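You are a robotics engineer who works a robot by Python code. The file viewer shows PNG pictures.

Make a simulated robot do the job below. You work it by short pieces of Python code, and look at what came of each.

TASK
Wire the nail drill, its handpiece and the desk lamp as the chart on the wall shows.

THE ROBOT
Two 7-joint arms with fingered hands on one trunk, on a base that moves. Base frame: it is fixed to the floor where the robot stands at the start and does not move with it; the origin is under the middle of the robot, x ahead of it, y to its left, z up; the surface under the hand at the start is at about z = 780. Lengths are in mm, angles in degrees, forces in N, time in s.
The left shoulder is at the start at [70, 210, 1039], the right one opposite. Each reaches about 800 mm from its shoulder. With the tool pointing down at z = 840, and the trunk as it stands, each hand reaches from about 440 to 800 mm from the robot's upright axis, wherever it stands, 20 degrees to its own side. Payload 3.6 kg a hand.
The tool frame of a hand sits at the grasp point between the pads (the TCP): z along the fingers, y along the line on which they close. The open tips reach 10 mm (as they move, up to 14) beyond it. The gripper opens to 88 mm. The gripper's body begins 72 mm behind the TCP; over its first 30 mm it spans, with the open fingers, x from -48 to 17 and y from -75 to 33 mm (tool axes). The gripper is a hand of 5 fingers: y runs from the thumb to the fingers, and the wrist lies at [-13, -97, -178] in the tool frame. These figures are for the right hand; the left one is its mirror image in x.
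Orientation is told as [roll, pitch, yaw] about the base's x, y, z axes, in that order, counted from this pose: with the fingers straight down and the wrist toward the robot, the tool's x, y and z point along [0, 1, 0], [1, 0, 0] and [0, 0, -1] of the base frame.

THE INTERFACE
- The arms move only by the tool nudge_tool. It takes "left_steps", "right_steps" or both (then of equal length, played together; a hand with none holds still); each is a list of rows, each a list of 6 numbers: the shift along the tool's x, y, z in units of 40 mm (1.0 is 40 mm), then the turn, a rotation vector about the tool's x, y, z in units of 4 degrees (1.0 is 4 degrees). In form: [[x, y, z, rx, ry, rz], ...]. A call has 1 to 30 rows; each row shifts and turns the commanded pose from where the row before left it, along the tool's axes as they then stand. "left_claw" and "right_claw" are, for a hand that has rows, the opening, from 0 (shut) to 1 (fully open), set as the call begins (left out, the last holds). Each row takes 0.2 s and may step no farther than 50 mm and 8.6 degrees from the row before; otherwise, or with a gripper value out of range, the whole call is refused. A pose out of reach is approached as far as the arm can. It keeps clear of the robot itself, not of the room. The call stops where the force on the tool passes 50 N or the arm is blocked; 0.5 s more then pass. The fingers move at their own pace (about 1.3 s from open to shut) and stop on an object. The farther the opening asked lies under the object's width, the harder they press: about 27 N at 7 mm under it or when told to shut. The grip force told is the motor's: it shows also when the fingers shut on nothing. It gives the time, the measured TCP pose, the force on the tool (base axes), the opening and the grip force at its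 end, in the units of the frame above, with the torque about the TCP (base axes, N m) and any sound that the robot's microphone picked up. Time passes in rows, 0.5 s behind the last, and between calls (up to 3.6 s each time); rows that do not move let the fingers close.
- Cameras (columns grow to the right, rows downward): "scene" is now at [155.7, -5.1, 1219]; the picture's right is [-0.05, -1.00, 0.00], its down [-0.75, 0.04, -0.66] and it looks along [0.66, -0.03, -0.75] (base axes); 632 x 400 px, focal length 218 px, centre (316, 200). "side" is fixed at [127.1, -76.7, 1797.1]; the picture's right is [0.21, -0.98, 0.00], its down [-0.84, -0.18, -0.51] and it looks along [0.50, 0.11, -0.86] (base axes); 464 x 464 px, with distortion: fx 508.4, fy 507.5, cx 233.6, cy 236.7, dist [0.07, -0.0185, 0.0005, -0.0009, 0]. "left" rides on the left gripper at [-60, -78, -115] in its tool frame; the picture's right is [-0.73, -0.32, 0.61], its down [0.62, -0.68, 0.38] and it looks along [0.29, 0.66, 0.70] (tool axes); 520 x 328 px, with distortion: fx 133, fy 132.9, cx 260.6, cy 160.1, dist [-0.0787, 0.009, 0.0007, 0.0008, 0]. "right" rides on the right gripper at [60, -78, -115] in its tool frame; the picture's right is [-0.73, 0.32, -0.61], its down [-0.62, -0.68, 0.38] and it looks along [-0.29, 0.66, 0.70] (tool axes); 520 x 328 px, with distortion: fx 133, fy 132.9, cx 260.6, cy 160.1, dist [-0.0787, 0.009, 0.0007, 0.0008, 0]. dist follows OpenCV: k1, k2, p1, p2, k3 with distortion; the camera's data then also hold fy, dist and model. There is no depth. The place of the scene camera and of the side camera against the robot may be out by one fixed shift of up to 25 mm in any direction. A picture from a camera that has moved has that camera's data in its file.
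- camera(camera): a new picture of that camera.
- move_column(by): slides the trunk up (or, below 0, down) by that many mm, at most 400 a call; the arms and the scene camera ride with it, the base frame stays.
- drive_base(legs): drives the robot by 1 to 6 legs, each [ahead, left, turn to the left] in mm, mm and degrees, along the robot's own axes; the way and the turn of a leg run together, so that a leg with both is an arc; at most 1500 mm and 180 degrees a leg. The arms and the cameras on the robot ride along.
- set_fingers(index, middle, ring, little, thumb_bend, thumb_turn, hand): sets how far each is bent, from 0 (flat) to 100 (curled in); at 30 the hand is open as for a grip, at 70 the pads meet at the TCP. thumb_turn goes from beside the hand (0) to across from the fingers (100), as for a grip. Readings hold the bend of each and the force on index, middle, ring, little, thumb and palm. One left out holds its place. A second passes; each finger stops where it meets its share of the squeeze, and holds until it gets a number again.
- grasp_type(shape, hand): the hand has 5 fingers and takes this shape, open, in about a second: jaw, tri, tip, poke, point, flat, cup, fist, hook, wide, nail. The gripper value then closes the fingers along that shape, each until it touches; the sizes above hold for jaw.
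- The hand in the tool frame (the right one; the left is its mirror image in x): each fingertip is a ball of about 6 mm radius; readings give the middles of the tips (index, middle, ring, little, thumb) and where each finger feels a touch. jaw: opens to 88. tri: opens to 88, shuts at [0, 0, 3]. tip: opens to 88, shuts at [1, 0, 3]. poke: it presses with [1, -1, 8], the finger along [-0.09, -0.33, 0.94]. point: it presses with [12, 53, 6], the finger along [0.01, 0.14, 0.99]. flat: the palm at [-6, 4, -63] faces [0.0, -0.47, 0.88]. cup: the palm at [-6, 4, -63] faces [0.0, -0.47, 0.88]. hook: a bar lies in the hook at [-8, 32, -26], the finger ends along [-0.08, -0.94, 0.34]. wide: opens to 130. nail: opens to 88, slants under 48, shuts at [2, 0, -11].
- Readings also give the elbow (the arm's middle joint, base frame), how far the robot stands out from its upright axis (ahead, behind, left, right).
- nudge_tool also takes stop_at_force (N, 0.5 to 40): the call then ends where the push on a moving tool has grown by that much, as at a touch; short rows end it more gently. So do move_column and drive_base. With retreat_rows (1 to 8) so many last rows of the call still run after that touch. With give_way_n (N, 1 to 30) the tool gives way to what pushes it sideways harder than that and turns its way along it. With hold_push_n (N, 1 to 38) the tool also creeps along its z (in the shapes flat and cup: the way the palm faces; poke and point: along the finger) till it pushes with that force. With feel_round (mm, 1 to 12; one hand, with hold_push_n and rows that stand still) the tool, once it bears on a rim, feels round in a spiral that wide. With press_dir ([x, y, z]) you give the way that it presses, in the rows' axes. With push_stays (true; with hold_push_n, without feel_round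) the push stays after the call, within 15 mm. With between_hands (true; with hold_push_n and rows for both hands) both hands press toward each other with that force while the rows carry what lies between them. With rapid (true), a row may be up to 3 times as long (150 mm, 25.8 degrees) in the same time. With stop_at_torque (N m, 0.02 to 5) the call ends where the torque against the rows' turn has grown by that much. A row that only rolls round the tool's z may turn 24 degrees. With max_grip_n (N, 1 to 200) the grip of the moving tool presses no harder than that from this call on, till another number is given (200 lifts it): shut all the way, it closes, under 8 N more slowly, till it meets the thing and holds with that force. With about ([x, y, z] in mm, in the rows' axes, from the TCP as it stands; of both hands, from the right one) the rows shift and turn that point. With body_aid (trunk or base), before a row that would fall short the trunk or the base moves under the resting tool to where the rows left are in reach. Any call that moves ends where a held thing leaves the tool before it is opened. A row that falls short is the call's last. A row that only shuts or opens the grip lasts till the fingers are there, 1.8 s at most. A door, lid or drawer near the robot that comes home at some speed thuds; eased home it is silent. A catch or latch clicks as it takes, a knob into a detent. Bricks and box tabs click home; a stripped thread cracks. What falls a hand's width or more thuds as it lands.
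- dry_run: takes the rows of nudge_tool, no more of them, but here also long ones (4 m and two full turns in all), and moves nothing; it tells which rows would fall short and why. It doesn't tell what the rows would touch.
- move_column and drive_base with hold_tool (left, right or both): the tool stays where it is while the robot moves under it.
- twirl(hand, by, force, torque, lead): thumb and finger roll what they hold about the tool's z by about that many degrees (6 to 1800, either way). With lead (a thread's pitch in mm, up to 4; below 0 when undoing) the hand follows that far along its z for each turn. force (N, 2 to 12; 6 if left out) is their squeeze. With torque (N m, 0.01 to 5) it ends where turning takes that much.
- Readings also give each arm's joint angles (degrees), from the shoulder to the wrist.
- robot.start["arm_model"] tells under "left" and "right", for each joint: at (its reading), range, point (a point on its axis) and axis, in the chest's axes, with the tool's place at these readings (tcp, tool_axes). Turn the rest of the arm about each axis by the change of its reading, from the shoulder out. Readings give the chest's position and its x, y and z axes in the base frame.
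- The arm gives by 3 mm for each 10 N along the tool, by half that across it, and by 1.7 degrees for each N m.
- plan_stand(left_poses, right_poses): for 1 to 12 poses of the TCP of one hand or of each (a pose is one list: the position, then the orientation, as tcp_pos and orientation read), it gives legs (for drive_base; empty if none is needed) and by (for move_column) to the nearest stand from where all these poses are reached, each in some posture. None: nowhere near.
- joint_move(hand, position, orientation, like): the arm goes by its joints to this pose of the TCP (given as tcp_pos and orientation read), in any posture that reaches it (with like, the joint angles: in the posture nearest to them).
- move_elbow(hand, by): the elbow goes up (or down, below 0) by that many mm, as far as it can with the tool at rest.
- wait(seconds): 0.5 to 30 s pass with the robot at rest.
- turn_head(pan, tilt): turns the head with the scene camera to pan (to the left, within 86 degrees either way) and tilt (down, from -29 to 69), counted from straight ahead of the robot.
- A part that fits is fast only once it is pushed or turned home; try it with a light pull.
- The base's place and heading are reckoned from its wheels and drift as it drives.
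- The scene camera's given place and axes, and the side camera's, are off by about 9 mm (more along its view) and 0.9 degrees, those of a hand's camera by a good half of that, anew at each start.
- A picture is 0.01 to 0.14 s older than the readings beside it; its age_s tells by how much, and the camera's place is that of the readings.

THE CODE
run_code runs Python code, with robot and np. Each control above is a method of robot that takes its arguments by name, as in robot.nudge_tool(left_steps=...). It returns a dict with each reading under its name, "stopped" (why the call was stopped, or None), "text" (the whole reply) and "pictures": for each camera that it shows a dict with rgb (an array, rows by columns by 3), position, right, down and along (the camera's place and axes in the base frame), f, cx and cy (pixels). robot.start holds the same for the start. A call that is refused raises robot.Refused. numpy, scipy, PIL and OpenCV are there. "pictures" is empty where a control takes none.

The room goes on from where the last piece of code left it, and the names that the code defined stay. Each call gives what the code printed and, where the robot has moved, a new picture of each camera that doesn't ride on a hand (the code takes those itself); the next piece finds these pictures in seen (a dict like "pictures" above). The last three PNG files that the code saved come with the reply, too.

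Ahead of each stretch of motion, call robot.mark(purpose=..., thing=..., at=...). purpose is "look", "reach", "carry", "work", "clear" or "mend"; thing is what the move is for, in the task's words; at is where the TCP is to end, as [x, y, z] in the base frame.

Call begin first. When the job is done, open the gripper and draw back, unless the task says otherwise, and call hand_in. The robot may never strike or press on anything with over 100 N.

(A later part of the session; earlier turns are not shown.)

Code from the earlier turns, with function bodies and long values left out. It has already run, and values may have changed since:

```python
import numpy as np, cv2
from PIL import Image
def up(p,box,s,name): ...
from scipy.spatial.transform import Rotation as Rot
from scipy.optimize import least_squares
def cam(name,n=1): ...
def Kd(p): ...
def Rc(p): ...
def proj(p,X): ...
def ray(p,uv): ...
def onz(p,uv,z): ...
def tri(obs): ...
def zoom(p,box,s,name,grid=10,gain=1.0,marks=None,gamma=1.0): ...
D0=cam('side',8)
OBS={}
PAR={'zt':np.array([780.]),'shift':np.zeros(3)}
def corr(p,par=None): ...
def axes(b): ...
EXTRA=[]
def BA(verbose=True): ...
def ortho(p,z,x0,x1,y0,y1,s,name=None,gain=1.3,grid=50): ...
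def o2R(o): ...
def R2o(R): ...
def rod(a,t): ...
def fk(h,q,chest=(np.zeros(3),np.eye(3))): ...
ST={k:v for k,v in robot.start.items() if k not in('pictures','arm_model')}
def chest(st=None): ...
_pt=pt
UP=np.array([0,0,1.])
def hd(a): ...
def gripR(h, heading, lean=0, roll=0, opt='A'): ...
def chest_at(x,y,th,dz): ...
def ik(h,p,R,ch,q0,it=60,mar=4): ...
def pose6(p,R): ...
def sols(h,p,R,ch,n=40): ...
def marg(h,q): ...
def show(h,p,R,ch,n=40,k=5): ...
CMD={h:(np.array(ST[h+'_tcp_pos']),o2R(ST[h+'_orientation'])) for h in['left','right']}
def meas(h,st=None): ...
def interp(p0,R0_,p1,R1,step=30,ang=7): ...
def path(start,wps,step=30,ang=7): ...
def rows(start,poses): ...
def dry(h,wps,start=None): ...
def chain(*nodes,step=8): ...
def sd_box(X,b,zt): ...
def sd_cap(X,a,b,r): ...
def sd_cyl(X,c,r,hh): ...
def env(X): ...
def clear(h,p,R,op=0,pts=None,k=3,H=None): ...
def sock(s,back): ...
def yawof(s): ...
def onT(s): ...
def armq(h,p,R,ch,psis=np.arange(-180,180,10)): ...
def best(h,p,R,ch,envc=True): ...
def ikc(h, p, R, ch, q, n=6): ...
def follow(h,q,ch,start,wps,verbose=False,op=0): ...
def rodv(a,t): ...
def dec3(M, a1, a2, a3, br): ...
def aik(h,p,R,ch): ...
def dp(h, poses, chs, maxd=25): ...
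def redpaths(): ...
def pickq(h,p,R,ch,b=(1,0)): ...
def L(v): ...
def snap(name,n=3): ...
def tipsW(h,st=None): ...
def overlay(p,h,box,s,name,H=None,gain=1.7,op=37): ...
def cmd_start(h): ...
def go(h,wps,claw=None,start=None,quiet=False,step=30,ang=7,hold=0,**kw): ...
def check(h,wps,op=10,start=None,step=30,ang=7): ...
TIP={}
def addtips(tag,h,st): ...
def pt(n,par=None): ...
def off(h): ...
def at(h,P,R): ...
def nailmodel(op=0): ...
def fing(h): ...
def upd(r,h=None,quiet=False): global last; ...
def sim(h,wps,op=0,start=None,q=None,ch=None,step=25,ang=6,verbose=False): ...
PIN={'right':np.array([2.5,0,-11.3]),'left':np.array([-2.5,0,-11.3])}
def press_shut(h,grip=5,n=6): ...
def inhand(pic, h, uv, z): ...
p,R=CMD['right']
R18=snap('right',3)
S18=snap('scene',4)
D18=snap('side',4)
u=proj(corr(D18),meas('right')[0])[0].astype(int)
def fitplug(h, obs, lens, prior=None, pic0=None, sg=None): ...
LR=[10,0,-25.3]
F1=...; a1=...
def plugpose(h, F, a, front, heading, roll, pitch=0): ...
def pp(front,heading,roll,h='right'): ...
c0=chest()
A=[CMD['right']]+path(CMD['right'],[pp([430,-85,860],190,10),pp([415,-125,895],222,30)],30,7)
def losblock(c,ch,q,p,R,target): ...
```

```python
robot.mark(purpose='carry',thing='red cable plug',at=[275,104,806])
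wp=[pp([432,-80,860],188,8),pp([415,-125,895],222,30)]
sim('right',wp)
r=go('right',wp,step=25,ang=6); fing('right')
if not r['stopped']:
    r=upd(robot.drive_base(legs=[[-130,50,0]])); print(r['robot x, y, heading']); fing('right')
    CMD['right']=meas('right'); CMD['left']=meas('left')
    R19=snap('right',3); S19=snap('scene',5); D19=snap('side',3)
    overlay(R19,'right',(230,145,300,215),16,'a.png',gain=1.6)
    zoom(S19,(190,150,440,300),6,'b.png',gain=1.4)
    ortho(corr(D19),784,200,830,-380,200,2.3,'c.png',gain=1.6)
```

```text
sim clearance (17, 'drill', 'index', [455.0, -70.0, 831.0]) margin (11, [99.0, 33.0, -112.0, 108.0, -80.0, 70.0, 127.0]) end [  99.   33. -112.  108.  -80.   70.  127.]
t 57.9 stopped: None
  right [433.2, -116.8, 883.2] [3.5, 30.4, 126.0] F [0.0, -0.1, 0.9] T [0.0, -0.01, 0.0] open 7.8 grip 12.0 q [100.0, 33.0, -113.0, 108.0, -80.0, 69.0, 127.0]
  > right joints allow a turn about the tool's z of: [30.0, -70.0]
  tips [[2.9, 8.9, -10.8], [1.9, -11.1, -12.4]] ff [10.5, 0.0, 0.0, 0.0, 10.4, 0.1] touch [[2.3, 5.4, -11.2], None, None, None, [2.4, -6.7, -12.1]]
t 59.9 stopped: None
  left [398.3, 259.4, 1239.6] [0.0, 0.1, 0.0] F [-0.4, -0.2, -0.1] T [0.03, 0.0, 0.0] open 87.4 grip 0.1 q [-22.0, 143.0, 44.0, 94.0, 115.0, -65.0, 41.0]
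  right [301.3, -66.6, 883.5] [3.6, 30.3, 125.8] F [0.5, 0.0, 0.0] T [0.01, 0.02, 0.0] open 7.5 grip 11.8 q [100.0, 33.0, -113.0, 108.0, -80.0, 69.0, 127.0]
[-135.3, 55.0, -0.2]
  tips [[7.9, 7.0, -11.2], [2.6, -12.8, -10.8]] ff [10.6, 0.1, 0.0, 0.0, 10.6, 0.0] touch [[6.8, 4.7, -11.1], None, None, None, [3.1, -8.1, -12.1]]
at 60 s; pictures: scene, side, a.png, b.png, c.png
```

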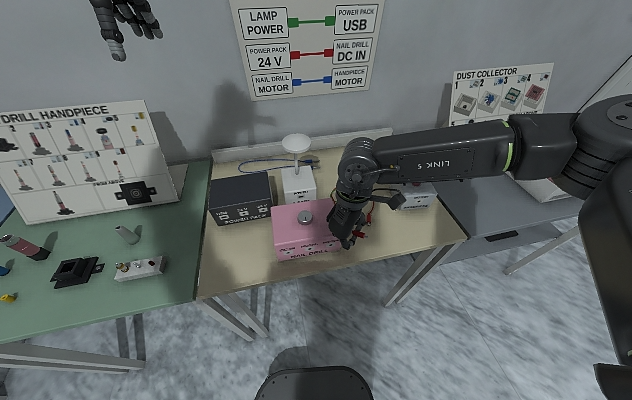

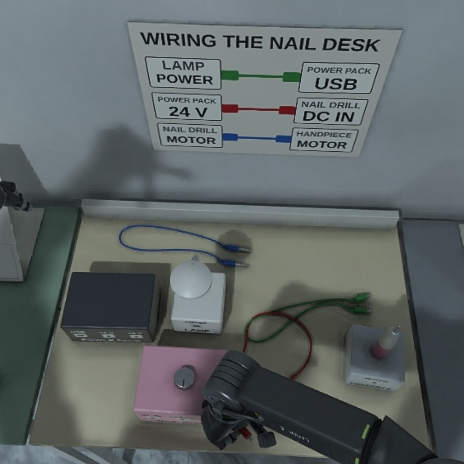

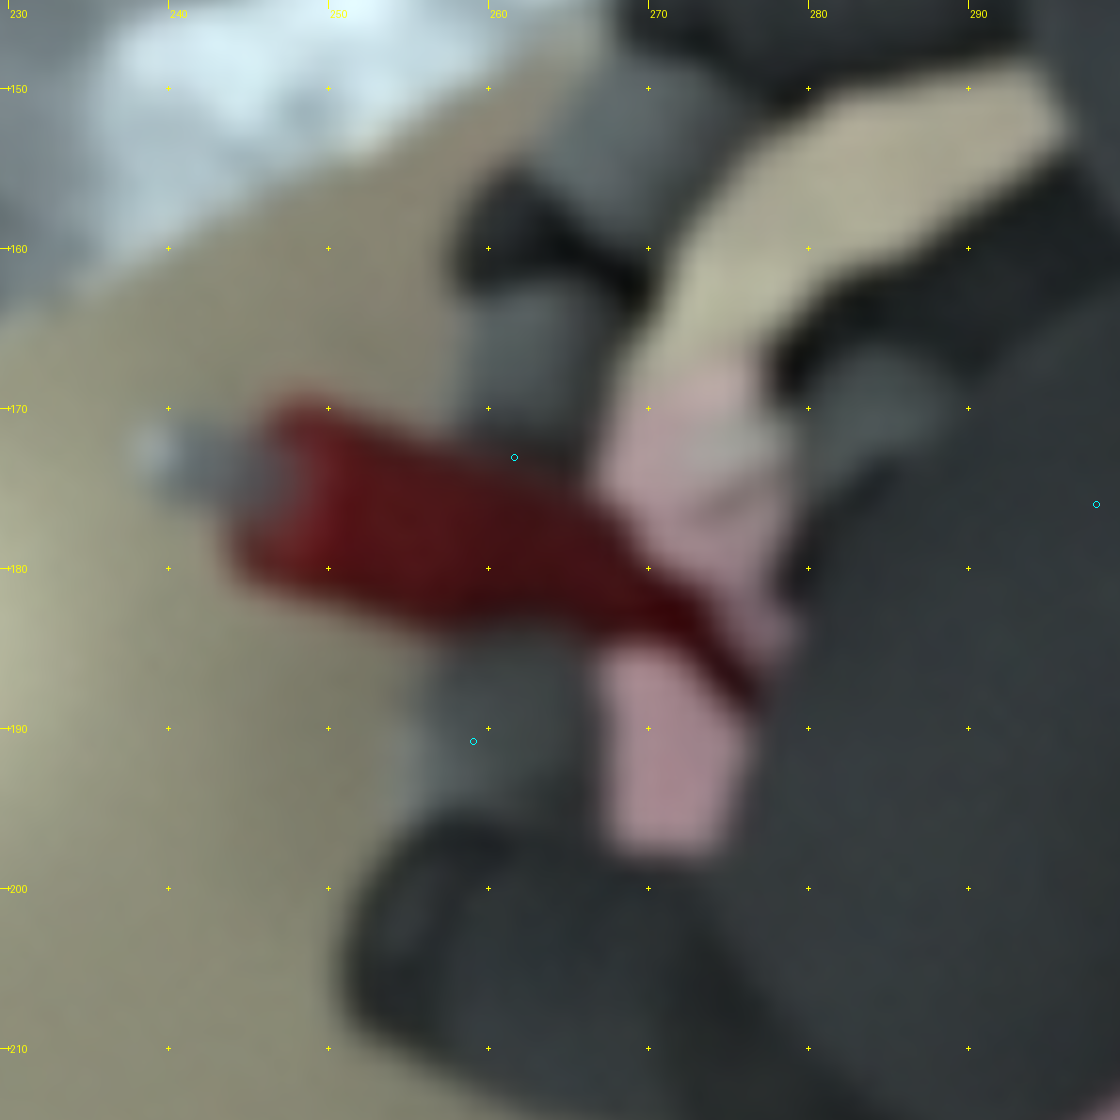

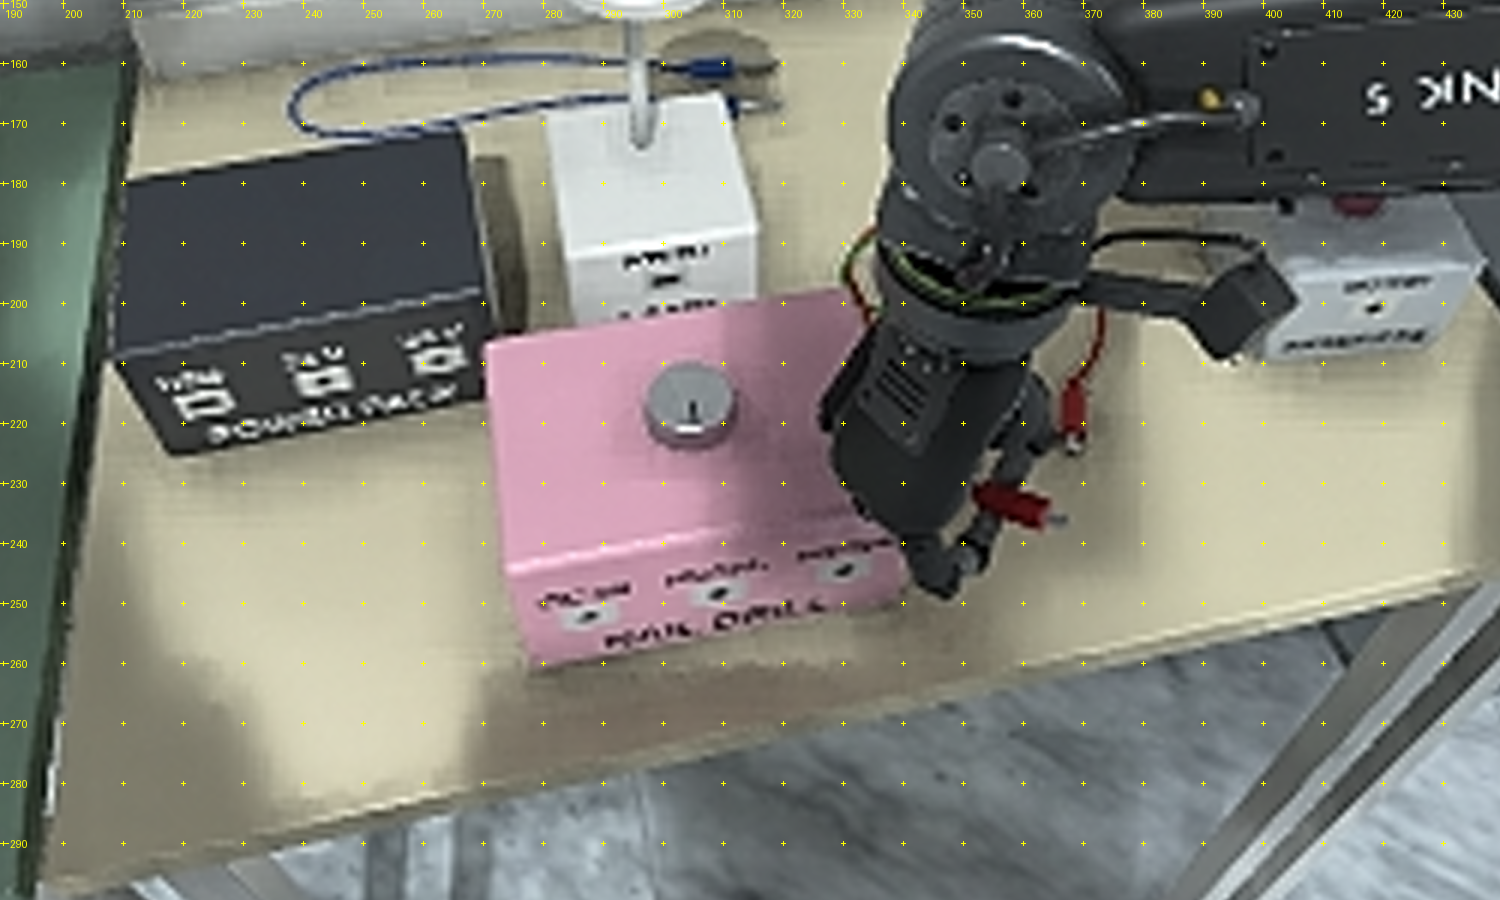

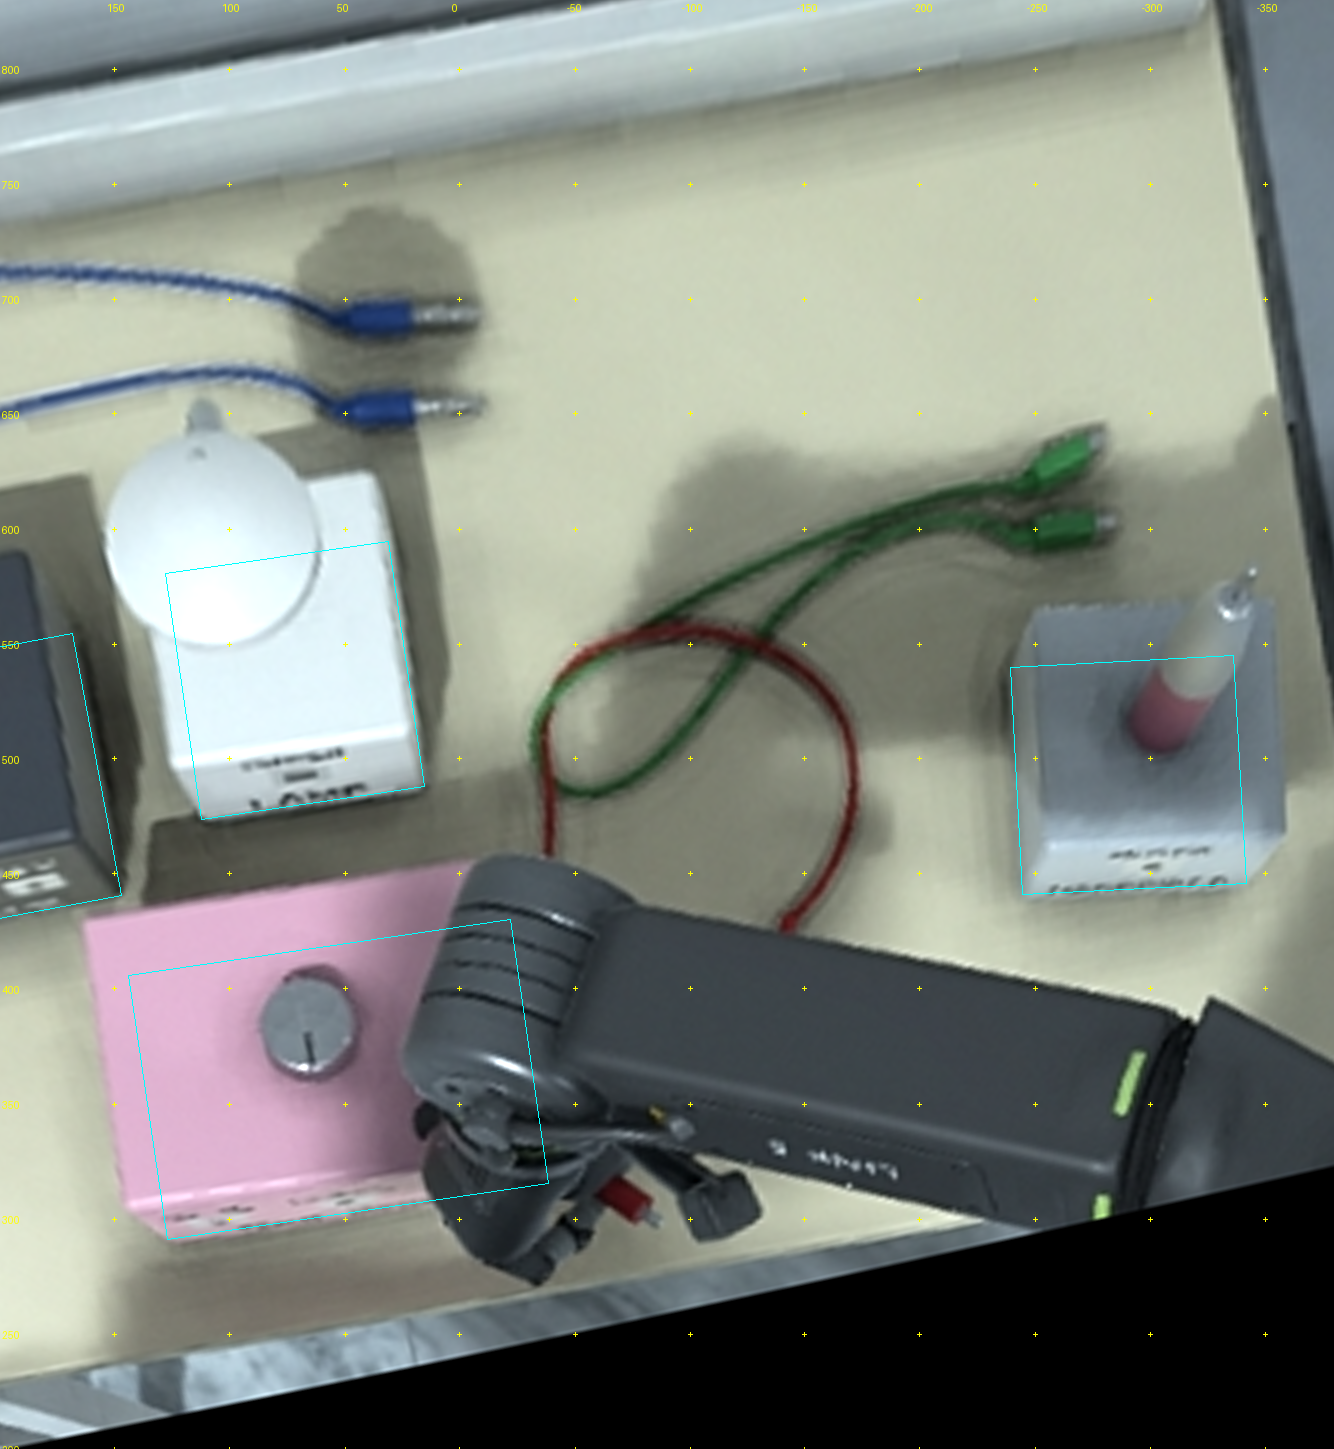

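```python
print(D19['position'],D0['position'],D19['along'],D0['along'])
STAND=1; STC={0:np.array([0,0,0.]),1:np.array([-135,55,0.])}
PAR['stand0']=np.zeros(3)
for k,(p_,ob) in OBS.items(): p_.setdefault('stand',0)
for p_ in(R19,S19,D19): p_['stand']=1
def snap(name,n=3):
    p=cam(name,n); p['st']=dict(ST); p['stand']=STAND; return p
def sT(k,par):
    if k==STAND: return np.eye(3),np.zeros(3)
    s=par['stand%d'%k]; R=rod(UP,np.radians(s[2])); c=np.array([400,0,0.]); return R,c-R@c+[s[0],s[1],0]
def corr(p,par=None):
    par=PAR if par is None else par
    c=par['cam_'+p['name']]; R=Rc(p); q=dict(p); pos=p['position']+R@c[:3]
    if p['name'] in('scene','side'): pos=pos+par['shift']
    R2=R@Rot.from_rotvec(np.radians(c[3:])).as_matrix()
    Rs,ts=sT(0 if p['name']=='side' else p.get('stand',0),par)
    q['position']=Rs@pos+ts; q['right'],q['down'],q['along']=(Rs@R2).T; return q
TIPS={}
def pt(n,par=None):
    par=PAR if par is None else par
    if n in TIP:
        p,R,l=TIP[n]; Rs,ts=sT(TIPS.get(n,0),par); return Rs@(p+R@(l+[0,par['tipoff'][0]*(-1 if 'thumb' in n else 1),par['tipoff'][1]]))+ts
    return _pt(n,par)
EXTRA.append(lambda par:np.concatenate([par[k]/[15,15,1.] for k in par if k.startswith('stand')]))
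def darkc(p,uv,r=2.2,it=3):
    g=p['rgbf'].mean(2); u,v=uv
    for i in range(it):
        x0,y0=int(round(u))-5,int(round(v))-5; Y,X=np.mgrid[y0:y0+11,x0:x0+11]; w=g[y0:y0+11,x0:x0+11]; m=((X-u)/1.4)**2+(Y-v)**2<=r*r
        lo,hi=w[m].min(),np.percentile(w[m],75); W=np.clip(lo+0.75*(hi-lo)-w,0,None)*m; u,v=(W*X).sum()/W.sum(),(W*Y).sum()/W.sum()
    return (round(u,2),round(v,2))
ob={'drill:dc':(287.5,252),'drill:ped':(309.2,248.2),'drill:mot':(330,244.3),'hp:mot':(418.5,200.6),'lamp:pw':(300.3,196)}
ob={k:darkc(S19,v) for k,v in ob.items()}; print(ob)
ob.update({'pack:12':(243.4,213.1,.4),'pack:24':(262.5,209.2,.4),'pack:usb':(223.4,216.9,.4),'drill.tBL':(270.3,206.2),'drill.tFL':(273.7,244.6),'drill.bFL':(278,260.7),'pack.tFL':(207.5,209.3),'pack.bFL':(218.2,225.7),'pack.tBR':(266.8,171),'pack.tFR':(269.3,197.7),
 'lamp.tFL':(283.8,192.3),'lamp.tFR':(315.7,187.7),'lamp.tBL':(280.6,168.3),'lamp.tBR':(310,164.7),'hp.tFR':(437,192.3),'hp.bFR':(427.7,207.6),'b2':(308.2,160.8)})
OBS['S19']=(S19,ob)
for key in('S0','S3'):
    p_,o=OBS[key]
    for s in('drill:dc','drill:ped','drill:mot','hp:mot','lamp:pw'):
        if s in o: n=darkc(p_,o[s][:2],1.9); print(key,s,o[s],n)
BA()
print(pt('drill:dc'))
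a=zoom(S19,(340,220,380,255),22,None,grid=5,gain=1.5); b=zoom(D19,(225,415,265,450),22,None,grid=5,gain=1.9); Image.fromarray(np.hstack([a,b])).save('a.png')
```

```text
[ 127.1  -76.7 1797.1] [ 127.1  -76.7 1797.1] [ 0.4959  0.1073 -0.8617] [ 0.4959  0.1073 -0.8617]
{'drill:dc': (np.float64(287.76), np.float64(252.25)), 'drill:ped': (np.float64(309.35), np.float64(248.48)), 'drill:mot': (np.float64(330.25), np.float64(244.65)), 'hp:mot': (np.float64(418.44), np.float64(200.96)), 'lamp:pw': (np.float64(300.44), np.float64(196.23))}
S0 drill:dc (250.8, 294.1) (np.float64(250.94), np.float64(294.25))
S0 drill:ped (282.2, 287.8) (np.float64(282.33), np.float64(288.0))
S0 drill:mot (312.6, 281.6) (np.float64(312.75), np.float64(281.81))
S0 hp:mot (434.7, 215.8) (np.float64(434.88), np.float64(216.02))
S0 lamp:pw (277.2, 209.2) (np.float64(276.81), np.float64(209.39))
S3 drill:dc (261.7, 309.9) (np.float64(262.0), np.float64(310.0))
S3 drill:ped (287.2, 304.7) (np.float64(287.35), np.float64(304.91))
S3 drill:mot (313, 299) (np.float64(313.61), np.float64(299.06))
S3 lamp:pw (282, 232.9) (np.float64(282.04), np.float64(233.17))
zt [780.2] [0.3]
shift [ 7.7 -3.7 -0.5] [4.5 4.1 4.7]
cam_scene [-3.1 -0.3  2.  -0.7  0.6  0.1] [4.  3.8 5.2 0.1 0.1 0.1]
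cam_side [ 3.9  0.2 -1.2  0.1  0.2  0.1] [4.1 3.9 5.2 0.2 0.2 0.1]
cam_left [ 5.3 -0.  -0.8  0.2  0.2  0.6] [1.7 1.9 1.7 0.2 0.2 0.2]
cam_right [ 0.2  0.  -3.5 -0.2  0.1  0.2] [0.6 0.7 0.9 0.2 0.1 0.1]
pack [425.7 228.2  10.6 165.7 116.   82.8] [1.1 0.8 0.3 0.8 0.9 1. ]
lamp [481.1  63.1   8.3  98.  107.8  66.7] [0.8 0.7 0.3 0.7 0.9 0.8]
drill [303.1  43.5   8.4 167.5 116.4  87. ] [0.8 0.6 0.2 0.6 0.5 0.7]
hp [ 443.6 -293.6    3.1   97.4   98.8   66. ] [1.3 0.9 0.4 0.8 0.8 1.1]
pack:usb [56.7 38.1] [0.6 1.1]
pack:12 [ 1.4 38.1] [0.6 1. ]
pack:24 [-53.8  38.1] [0.6 1. ]
lamp:pw [ 0.5 39.4] [0.5 0.9]
drill:dc [56.1 35.5] [0.5 1.2]
drill:ped [ 1.  35.5] [0.5 1.2]
drill:mot [-55.   35.5] [0.5 1.2]
hp:mot [-1.4 37.5] [0.8 1.3]
r1 [517.1 -20.5 784.8] [0.9 0.9 1.3]
r2 [512.  -59.4 785.2] [0.9 0.8 1.4]
b1 [651.1  32.7 786.8] [1.7 1.4 1.9]
b2 [690.5  33.7 786.4] [1.8 1.4 1.7]
g1 [ 596.7 -259.7  788.1] [1.7 1.5 1.7]
g2 [ 632.7 -280.3  787.3] [1.8 1.6 1.7]
tipoff [0.9 0.2] [0.4 0.8]
stand0 [ 0.1 -0.7  0. ] [0.5 0.5 0.1]
S0 rms 0.63 {'left_thumb0': [1.2, -0.9], 'left_index0': [1.0, -1.4], 'left_middle0': [0.7, -1.8], 'left_ring0': [1.6, -0.8], 'left_little0': [1.5, -1.3], 'right_thumb0': [0.4, -1.4], 'right_middle0': [-0.9, -1.2]}
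D0 rms 0.59 {'hp.bFL': [-1.2, -0.0], 'right_thumb0': [-1.1, -1.3], 'left_thumb0': [1.9, 0.7], 'left_index0': [2.3, 0.5]}
L0 rms 0.68 {'lamp.tFL': [0.7, -2.2], 'hp.tBL': [0.1, -1.2]}
R0 rms 0.58 {'drill.tBR': [1.6, 0.4], 'drill.tFR': [-0.1, -1.7], 'drill.bFR': [-1.4, -0.1]}
D3 rms 0.49 {}
S3 rms 0.35 {}
R3 rms 0.65 {'drill.tFR': [-1.4, -0.6], 'drill.bBL': [0.8, -1.7], 'pack.bFR': [-0.6, 1.3]}
S2 rms 0.48 {}
R2 rms 0.92 {'right_thumb2': [1.7, -1.3]}
L3 rms 0.5 {'lamp.tFL': [-0.4, -1.5]}
R4 rms 0.52 {}
R12 rms 0.69 {}
S19 rms 0.34 {}
[294.95235837  98.96773748 815.71459674]
at 60 s; pictures: a.png
```

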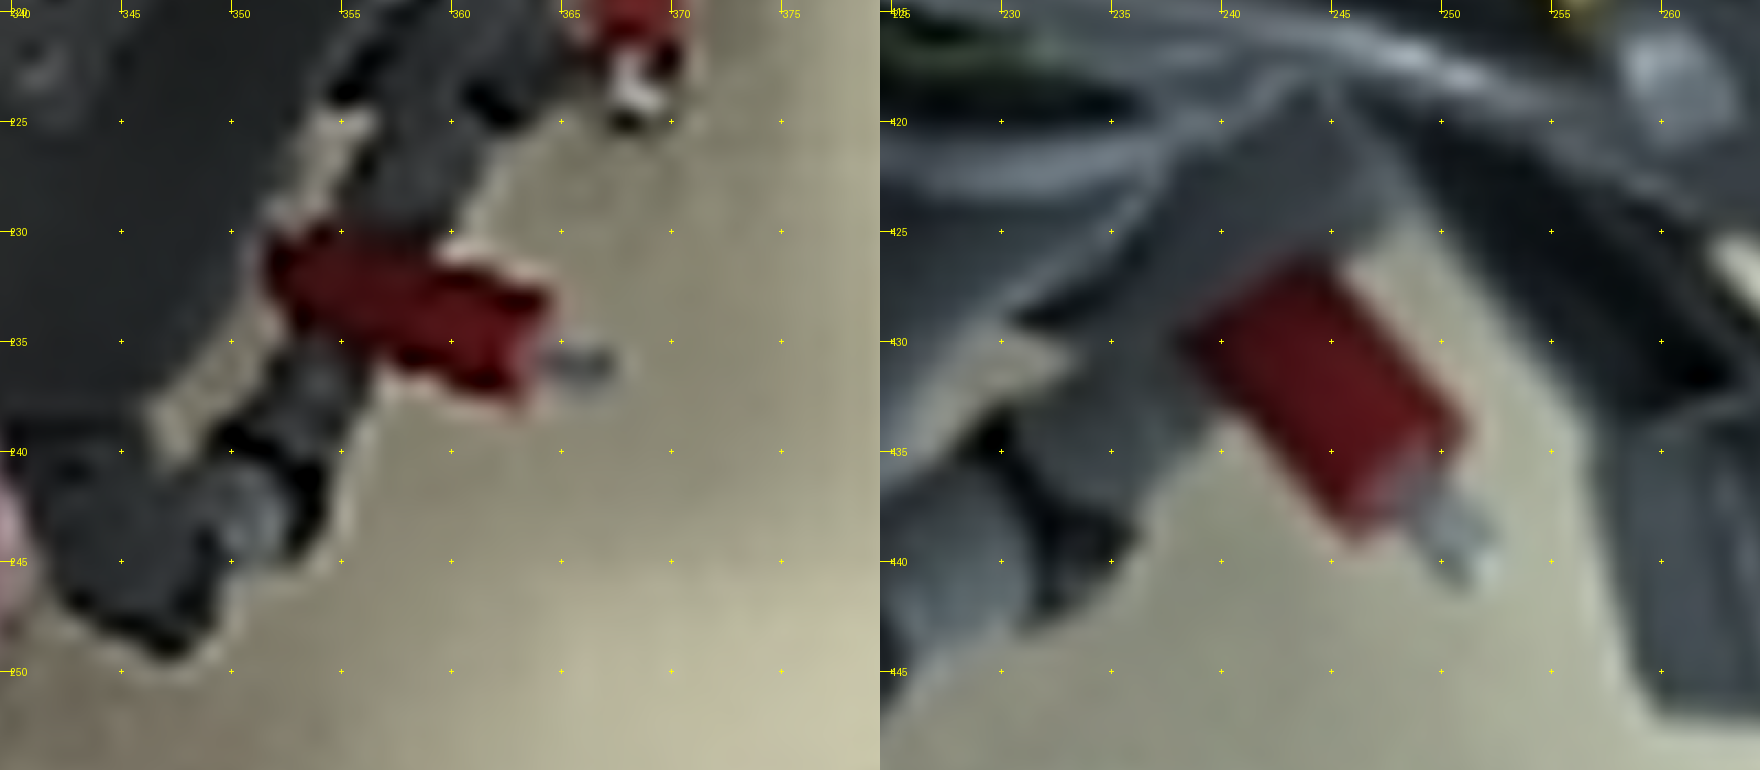

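```python
def fitplug(h,obs,lens,prior=None,pin=None):
    st=obs[0][0]['st']; T_=np.array(st[h+'_fingertips']); pin=(T_[0]+T_[4])/2 if pin is None else np.array(pin)
    def mk(x):
        a=np.array([np.cos(x[3])*np.cos(x[4]),np.sin(x[3])*np.cos(x[4]),np.sin(x[4])])*[1 if h=='right' else -1,1,1]; return x[:3],a
    def f(x):
        F,a=mk(x); r=[]
        for k,(pic,ob) in enumerate(obs):
            p,R=meas(h,pic['st']); c=corr(pic)
            sh=x[5+2*k:7+2*k]; r.append(sh/(0.4 if pic['name']==h else 0.7))
            for i,uv in ob.items(): r.append((proj(c,p+R@(F+a*lens[i]))[0]+sh-uv)/0.35)
        t=(pin[0]-F[0])/a[0]; r.append(((F+a*t)[1:]-pin[1:])/1.0)
        if prior is not None: r.append([(np.degrees(x[4])-prior[0])/prior[1]])
        return np.concatenate(r)
    s=least_squares(f,np.r_[20*(1 if h=='right' else -1),0,-11,0,0,np.zeros(2*len(obs))]); F,a=mk(s.x); sd=np.sqrt(np.diag(np.linalg.pinv(s.jac.T@s.jac)))
    print('front',F.round(1),'yaw(+y),pitch(+z)',np.degrees(s.x[3:5]).round(1),'+-',np.degrees(sd[3:5]).round(1),'res',np.abs(s.fun).max().round(1),'tip',(F+a*lens[0]).round(1),'shifts',s.x[5:].round(1)); return F,a
F1,a1=fitplug('right',[(R19,{0:(238.3,172.8),1:(245.7,175.2),2:(267,180.5)}),(S19,{0:(367.3,236.2),1:(363.4,235.2),2:(353.3,232.3)}),(D19,{0:(251.7,440.5),1:(248.6,436.7)})],LR)
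for roll in(25,35,45):
    P_=plugpose('right',F1,a1,pt('drill:dc'),8.4,roll); print(roll,P_[0].round(1),R2o(P_[1]).round(1),clear('right',*P_,k=2))
```

```text
front [ 22.6  -8.6 -12.4] yaw(+y),pitch(+z) [-24.1  -0.6] +- [0.9 1.5] res 2.9 tip [ 31.7 -12.7 -12.5] shifts [ 0.1 -0.5 -0.5 -0.2  0.3 -0.1]
25 [270.  101.7 805.2] [ -11.3   22.5 -107.8] [(1, 'drill', 'thumb'), (49, 'knob', 'palm')]
35 [269.8 103.4 806.5] [ -16.5   31.3 -110.1] [(1, 'drill', 'thumb'), (40, 'knob', 'cam')]
45 [269.6 104.9 808. ] [ -22.7   40.  -113.7] [(1, 'drill', 'thumb'), (32, 'knob', 'cam')]
at 60 s; pictures: none, as the robot has not moved
```

```python
Fm,am=np.array([21.5,-4,-11.]),np.array([np.cos(.2),-np.sin(.2),0.04]); am/=np.linalg.norm(am)
def pp(front,heading,roll,h='right'): return plugpose(h,Fm,am,front,heading,roll)
wp=[pp([245,-75,895],268,37),pp([245,10,895],320,37),pp([240,85,868],362,40)]
sim('right',wp); check('right',wp,op=0,step=25,ang=7)
```

```text
sim clearance (30, 'drill', 'ring', [295.0, -65.0, 884.0]) margin (12, [100.0, 33.0, -113.0, 111.0, -82.0, 69.0, 124.0]) end [  96.   16. -112.  117.  -90.   65.   17.]
22 rows; clearance ((31, 'drill', 'ring'), [294.0, -65.0, 884.0])
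every row is in reach
right fingertips at the last pose, as now bent (base frame): [[224.0, 78.0, 862.0], [210.0, 62.0, 899.0], [196.0, 62.0, 905.0], [187.0, 62.0, 910.0], [221.0, 94.0, 875.0]]
at 60 s; pictures: scene, side
```

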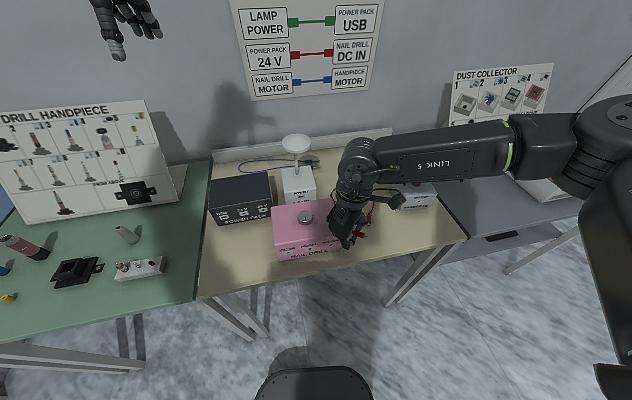

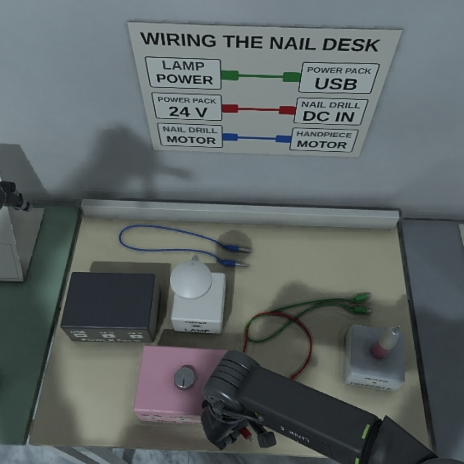

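```python
robot.mark(purpose='carry',thing='red cable plug',at=[275,104,806])
wp=[pp([240,-85,872],262,37),pp([238,-10,868],305,37),pp([245,70,866],355,40)]
sim('right',wp)
r=go('right',wp,step=25,ang=7,claw=0.0,max_grip_n=6); fing('right')
R20=snap('right',3); S20=snap('scene',4); D20=snap('side',3); L20=snap('left',3)
zoom(R20,(120,40,380,300),5,'a.png',gain=1.6)
zoom(S20,(230,150,420,310),8,'b.png',gain=1.4)
zoom(D20,(100,280,420,464),5,'c.png',gain=1.6)
```

```text
sim clearance (28, 'drill', 'ring', [294.0, -66.0, 881.0]) margin (13, [100.0, 34.0, -113.0, 111.0, -82.0, 68.0, 124.0]) end [  98.   18. -115.  118.  -90.   62.   23.]
t 64.7 stopped: None
  right [224.1, 80.5, 857.3] [-6.8, 39.6, -109.6] F [0.8, -0.7, -0.7] T [0.02, 0.0, -0.03] open 8.7 grip 5.6 q [98.0, 18.0, -113.0, 119.0, -90.0, 63.0, 24.0]
  > right joints allow a turn about the tool's z of: [260.0, -80.0]
  tips [[3.3, 9.5, -11.3], [3.5, -11.8, -12.4]] ff [5.6, 0.0, 0.1, 0.0, 5.5, 0.0] touch [[2.3, 5.2, -11.1], None, None, None, [3.0, -6.8, -11.8]]
at 66 s; pictures: scene, side, a.png, b.png, c.png
```

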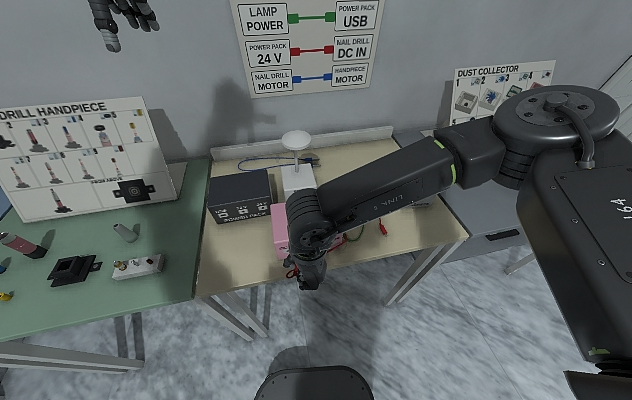

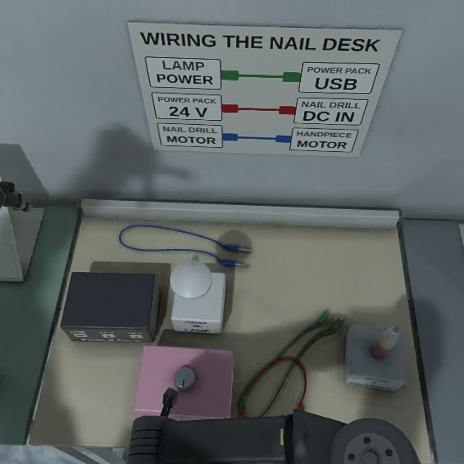

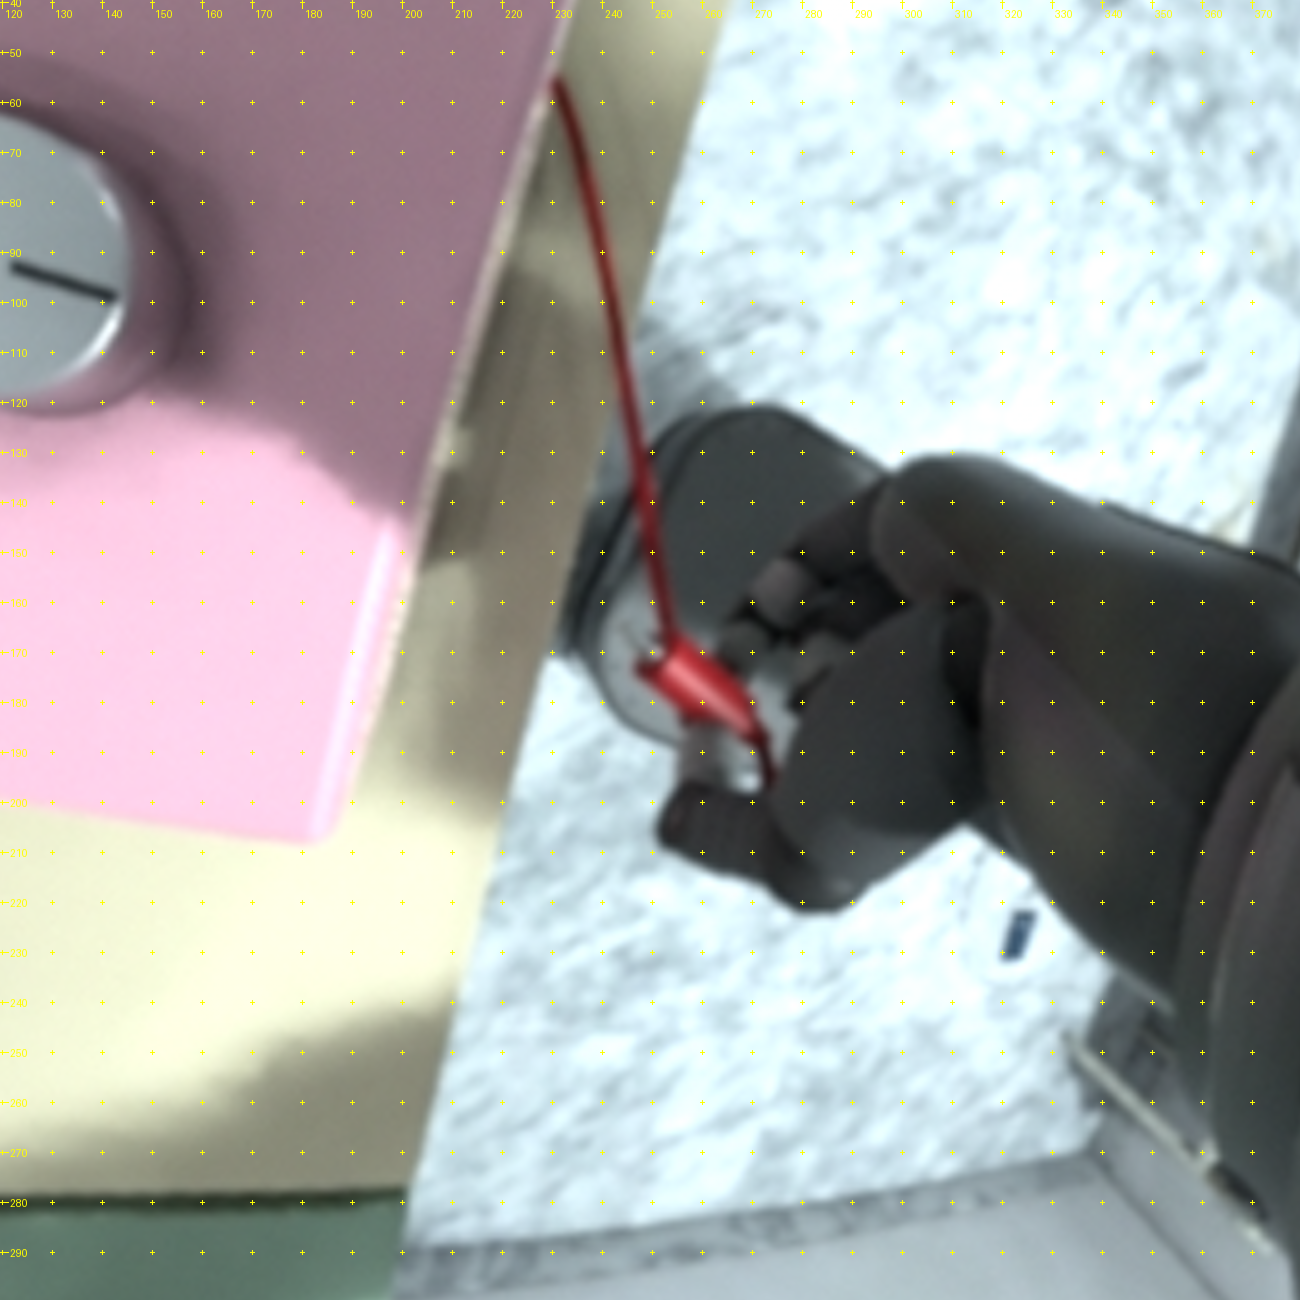

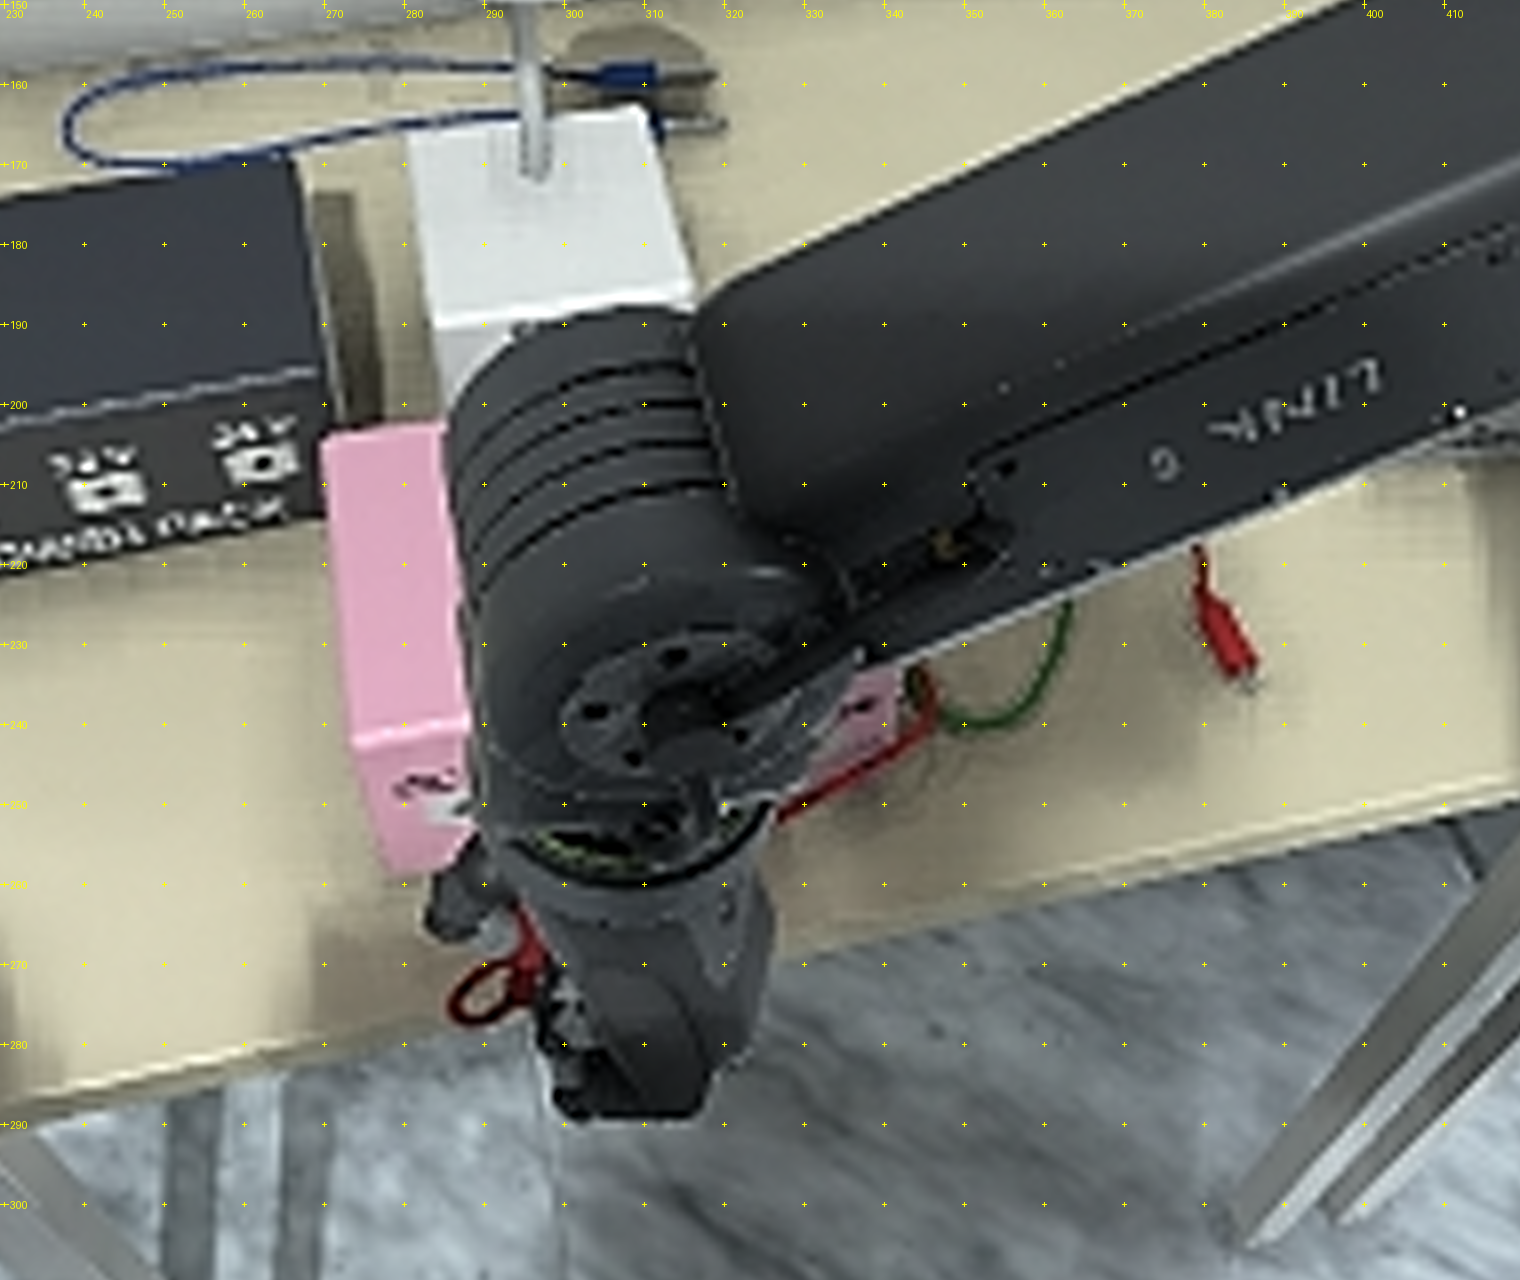

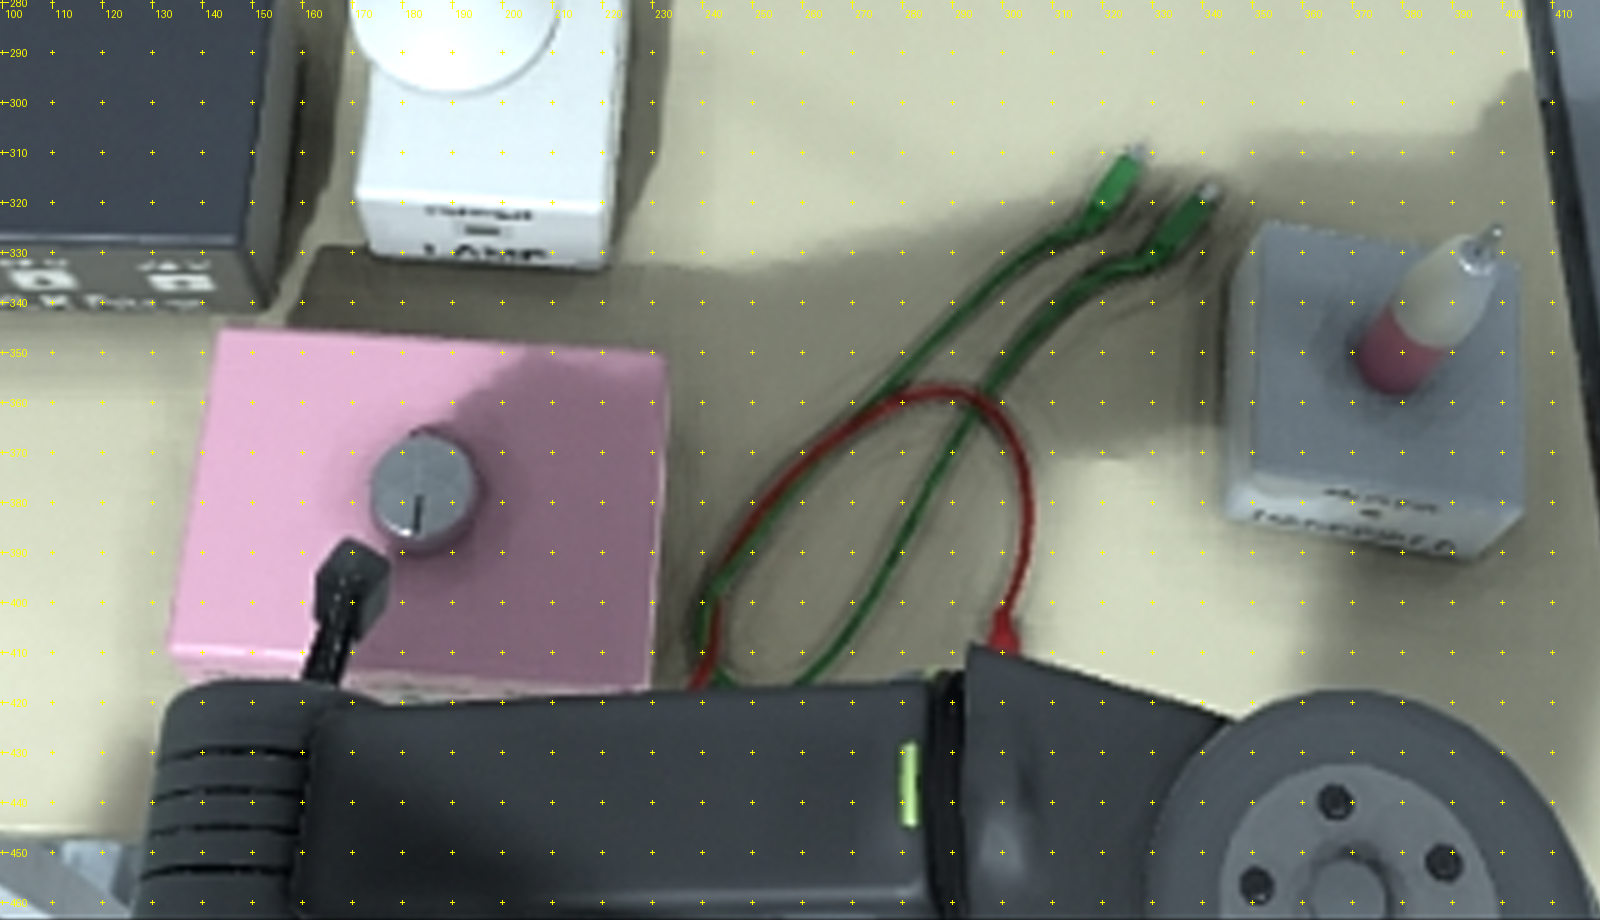

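```python
zoom(R20,(232,152,287,200),24,'a.png',grid=5,gain=1.5)
zoom(S20,(275,240,310,285),28,'b.png',grid=5,gain=1.5)
c=corr(R20); ns=['drill.tFL','drill.tFR','drill.bFL','drill.tBL','drill:dc']; print({n:proj(c,pt(n))[0].round(1) for n in ns})
zoom(R20,(150,150,230,220),16,'c.png',grid=5,gain=1.0,marks=proj(c,[pt(n) for n in ns]))
```

```text
{'drill.tFL': array([181.5, 209.5]), 'drill.tFR': array([233. ,  25.2]), 'drill.bFL': array([193.9, 178.7]), 'drill.tBL': array([ -3.2, 186.6]), 'drill:dc': array([195.1, 167.5])}
at 66 s; pictures: a.png, b.png, c.png
```

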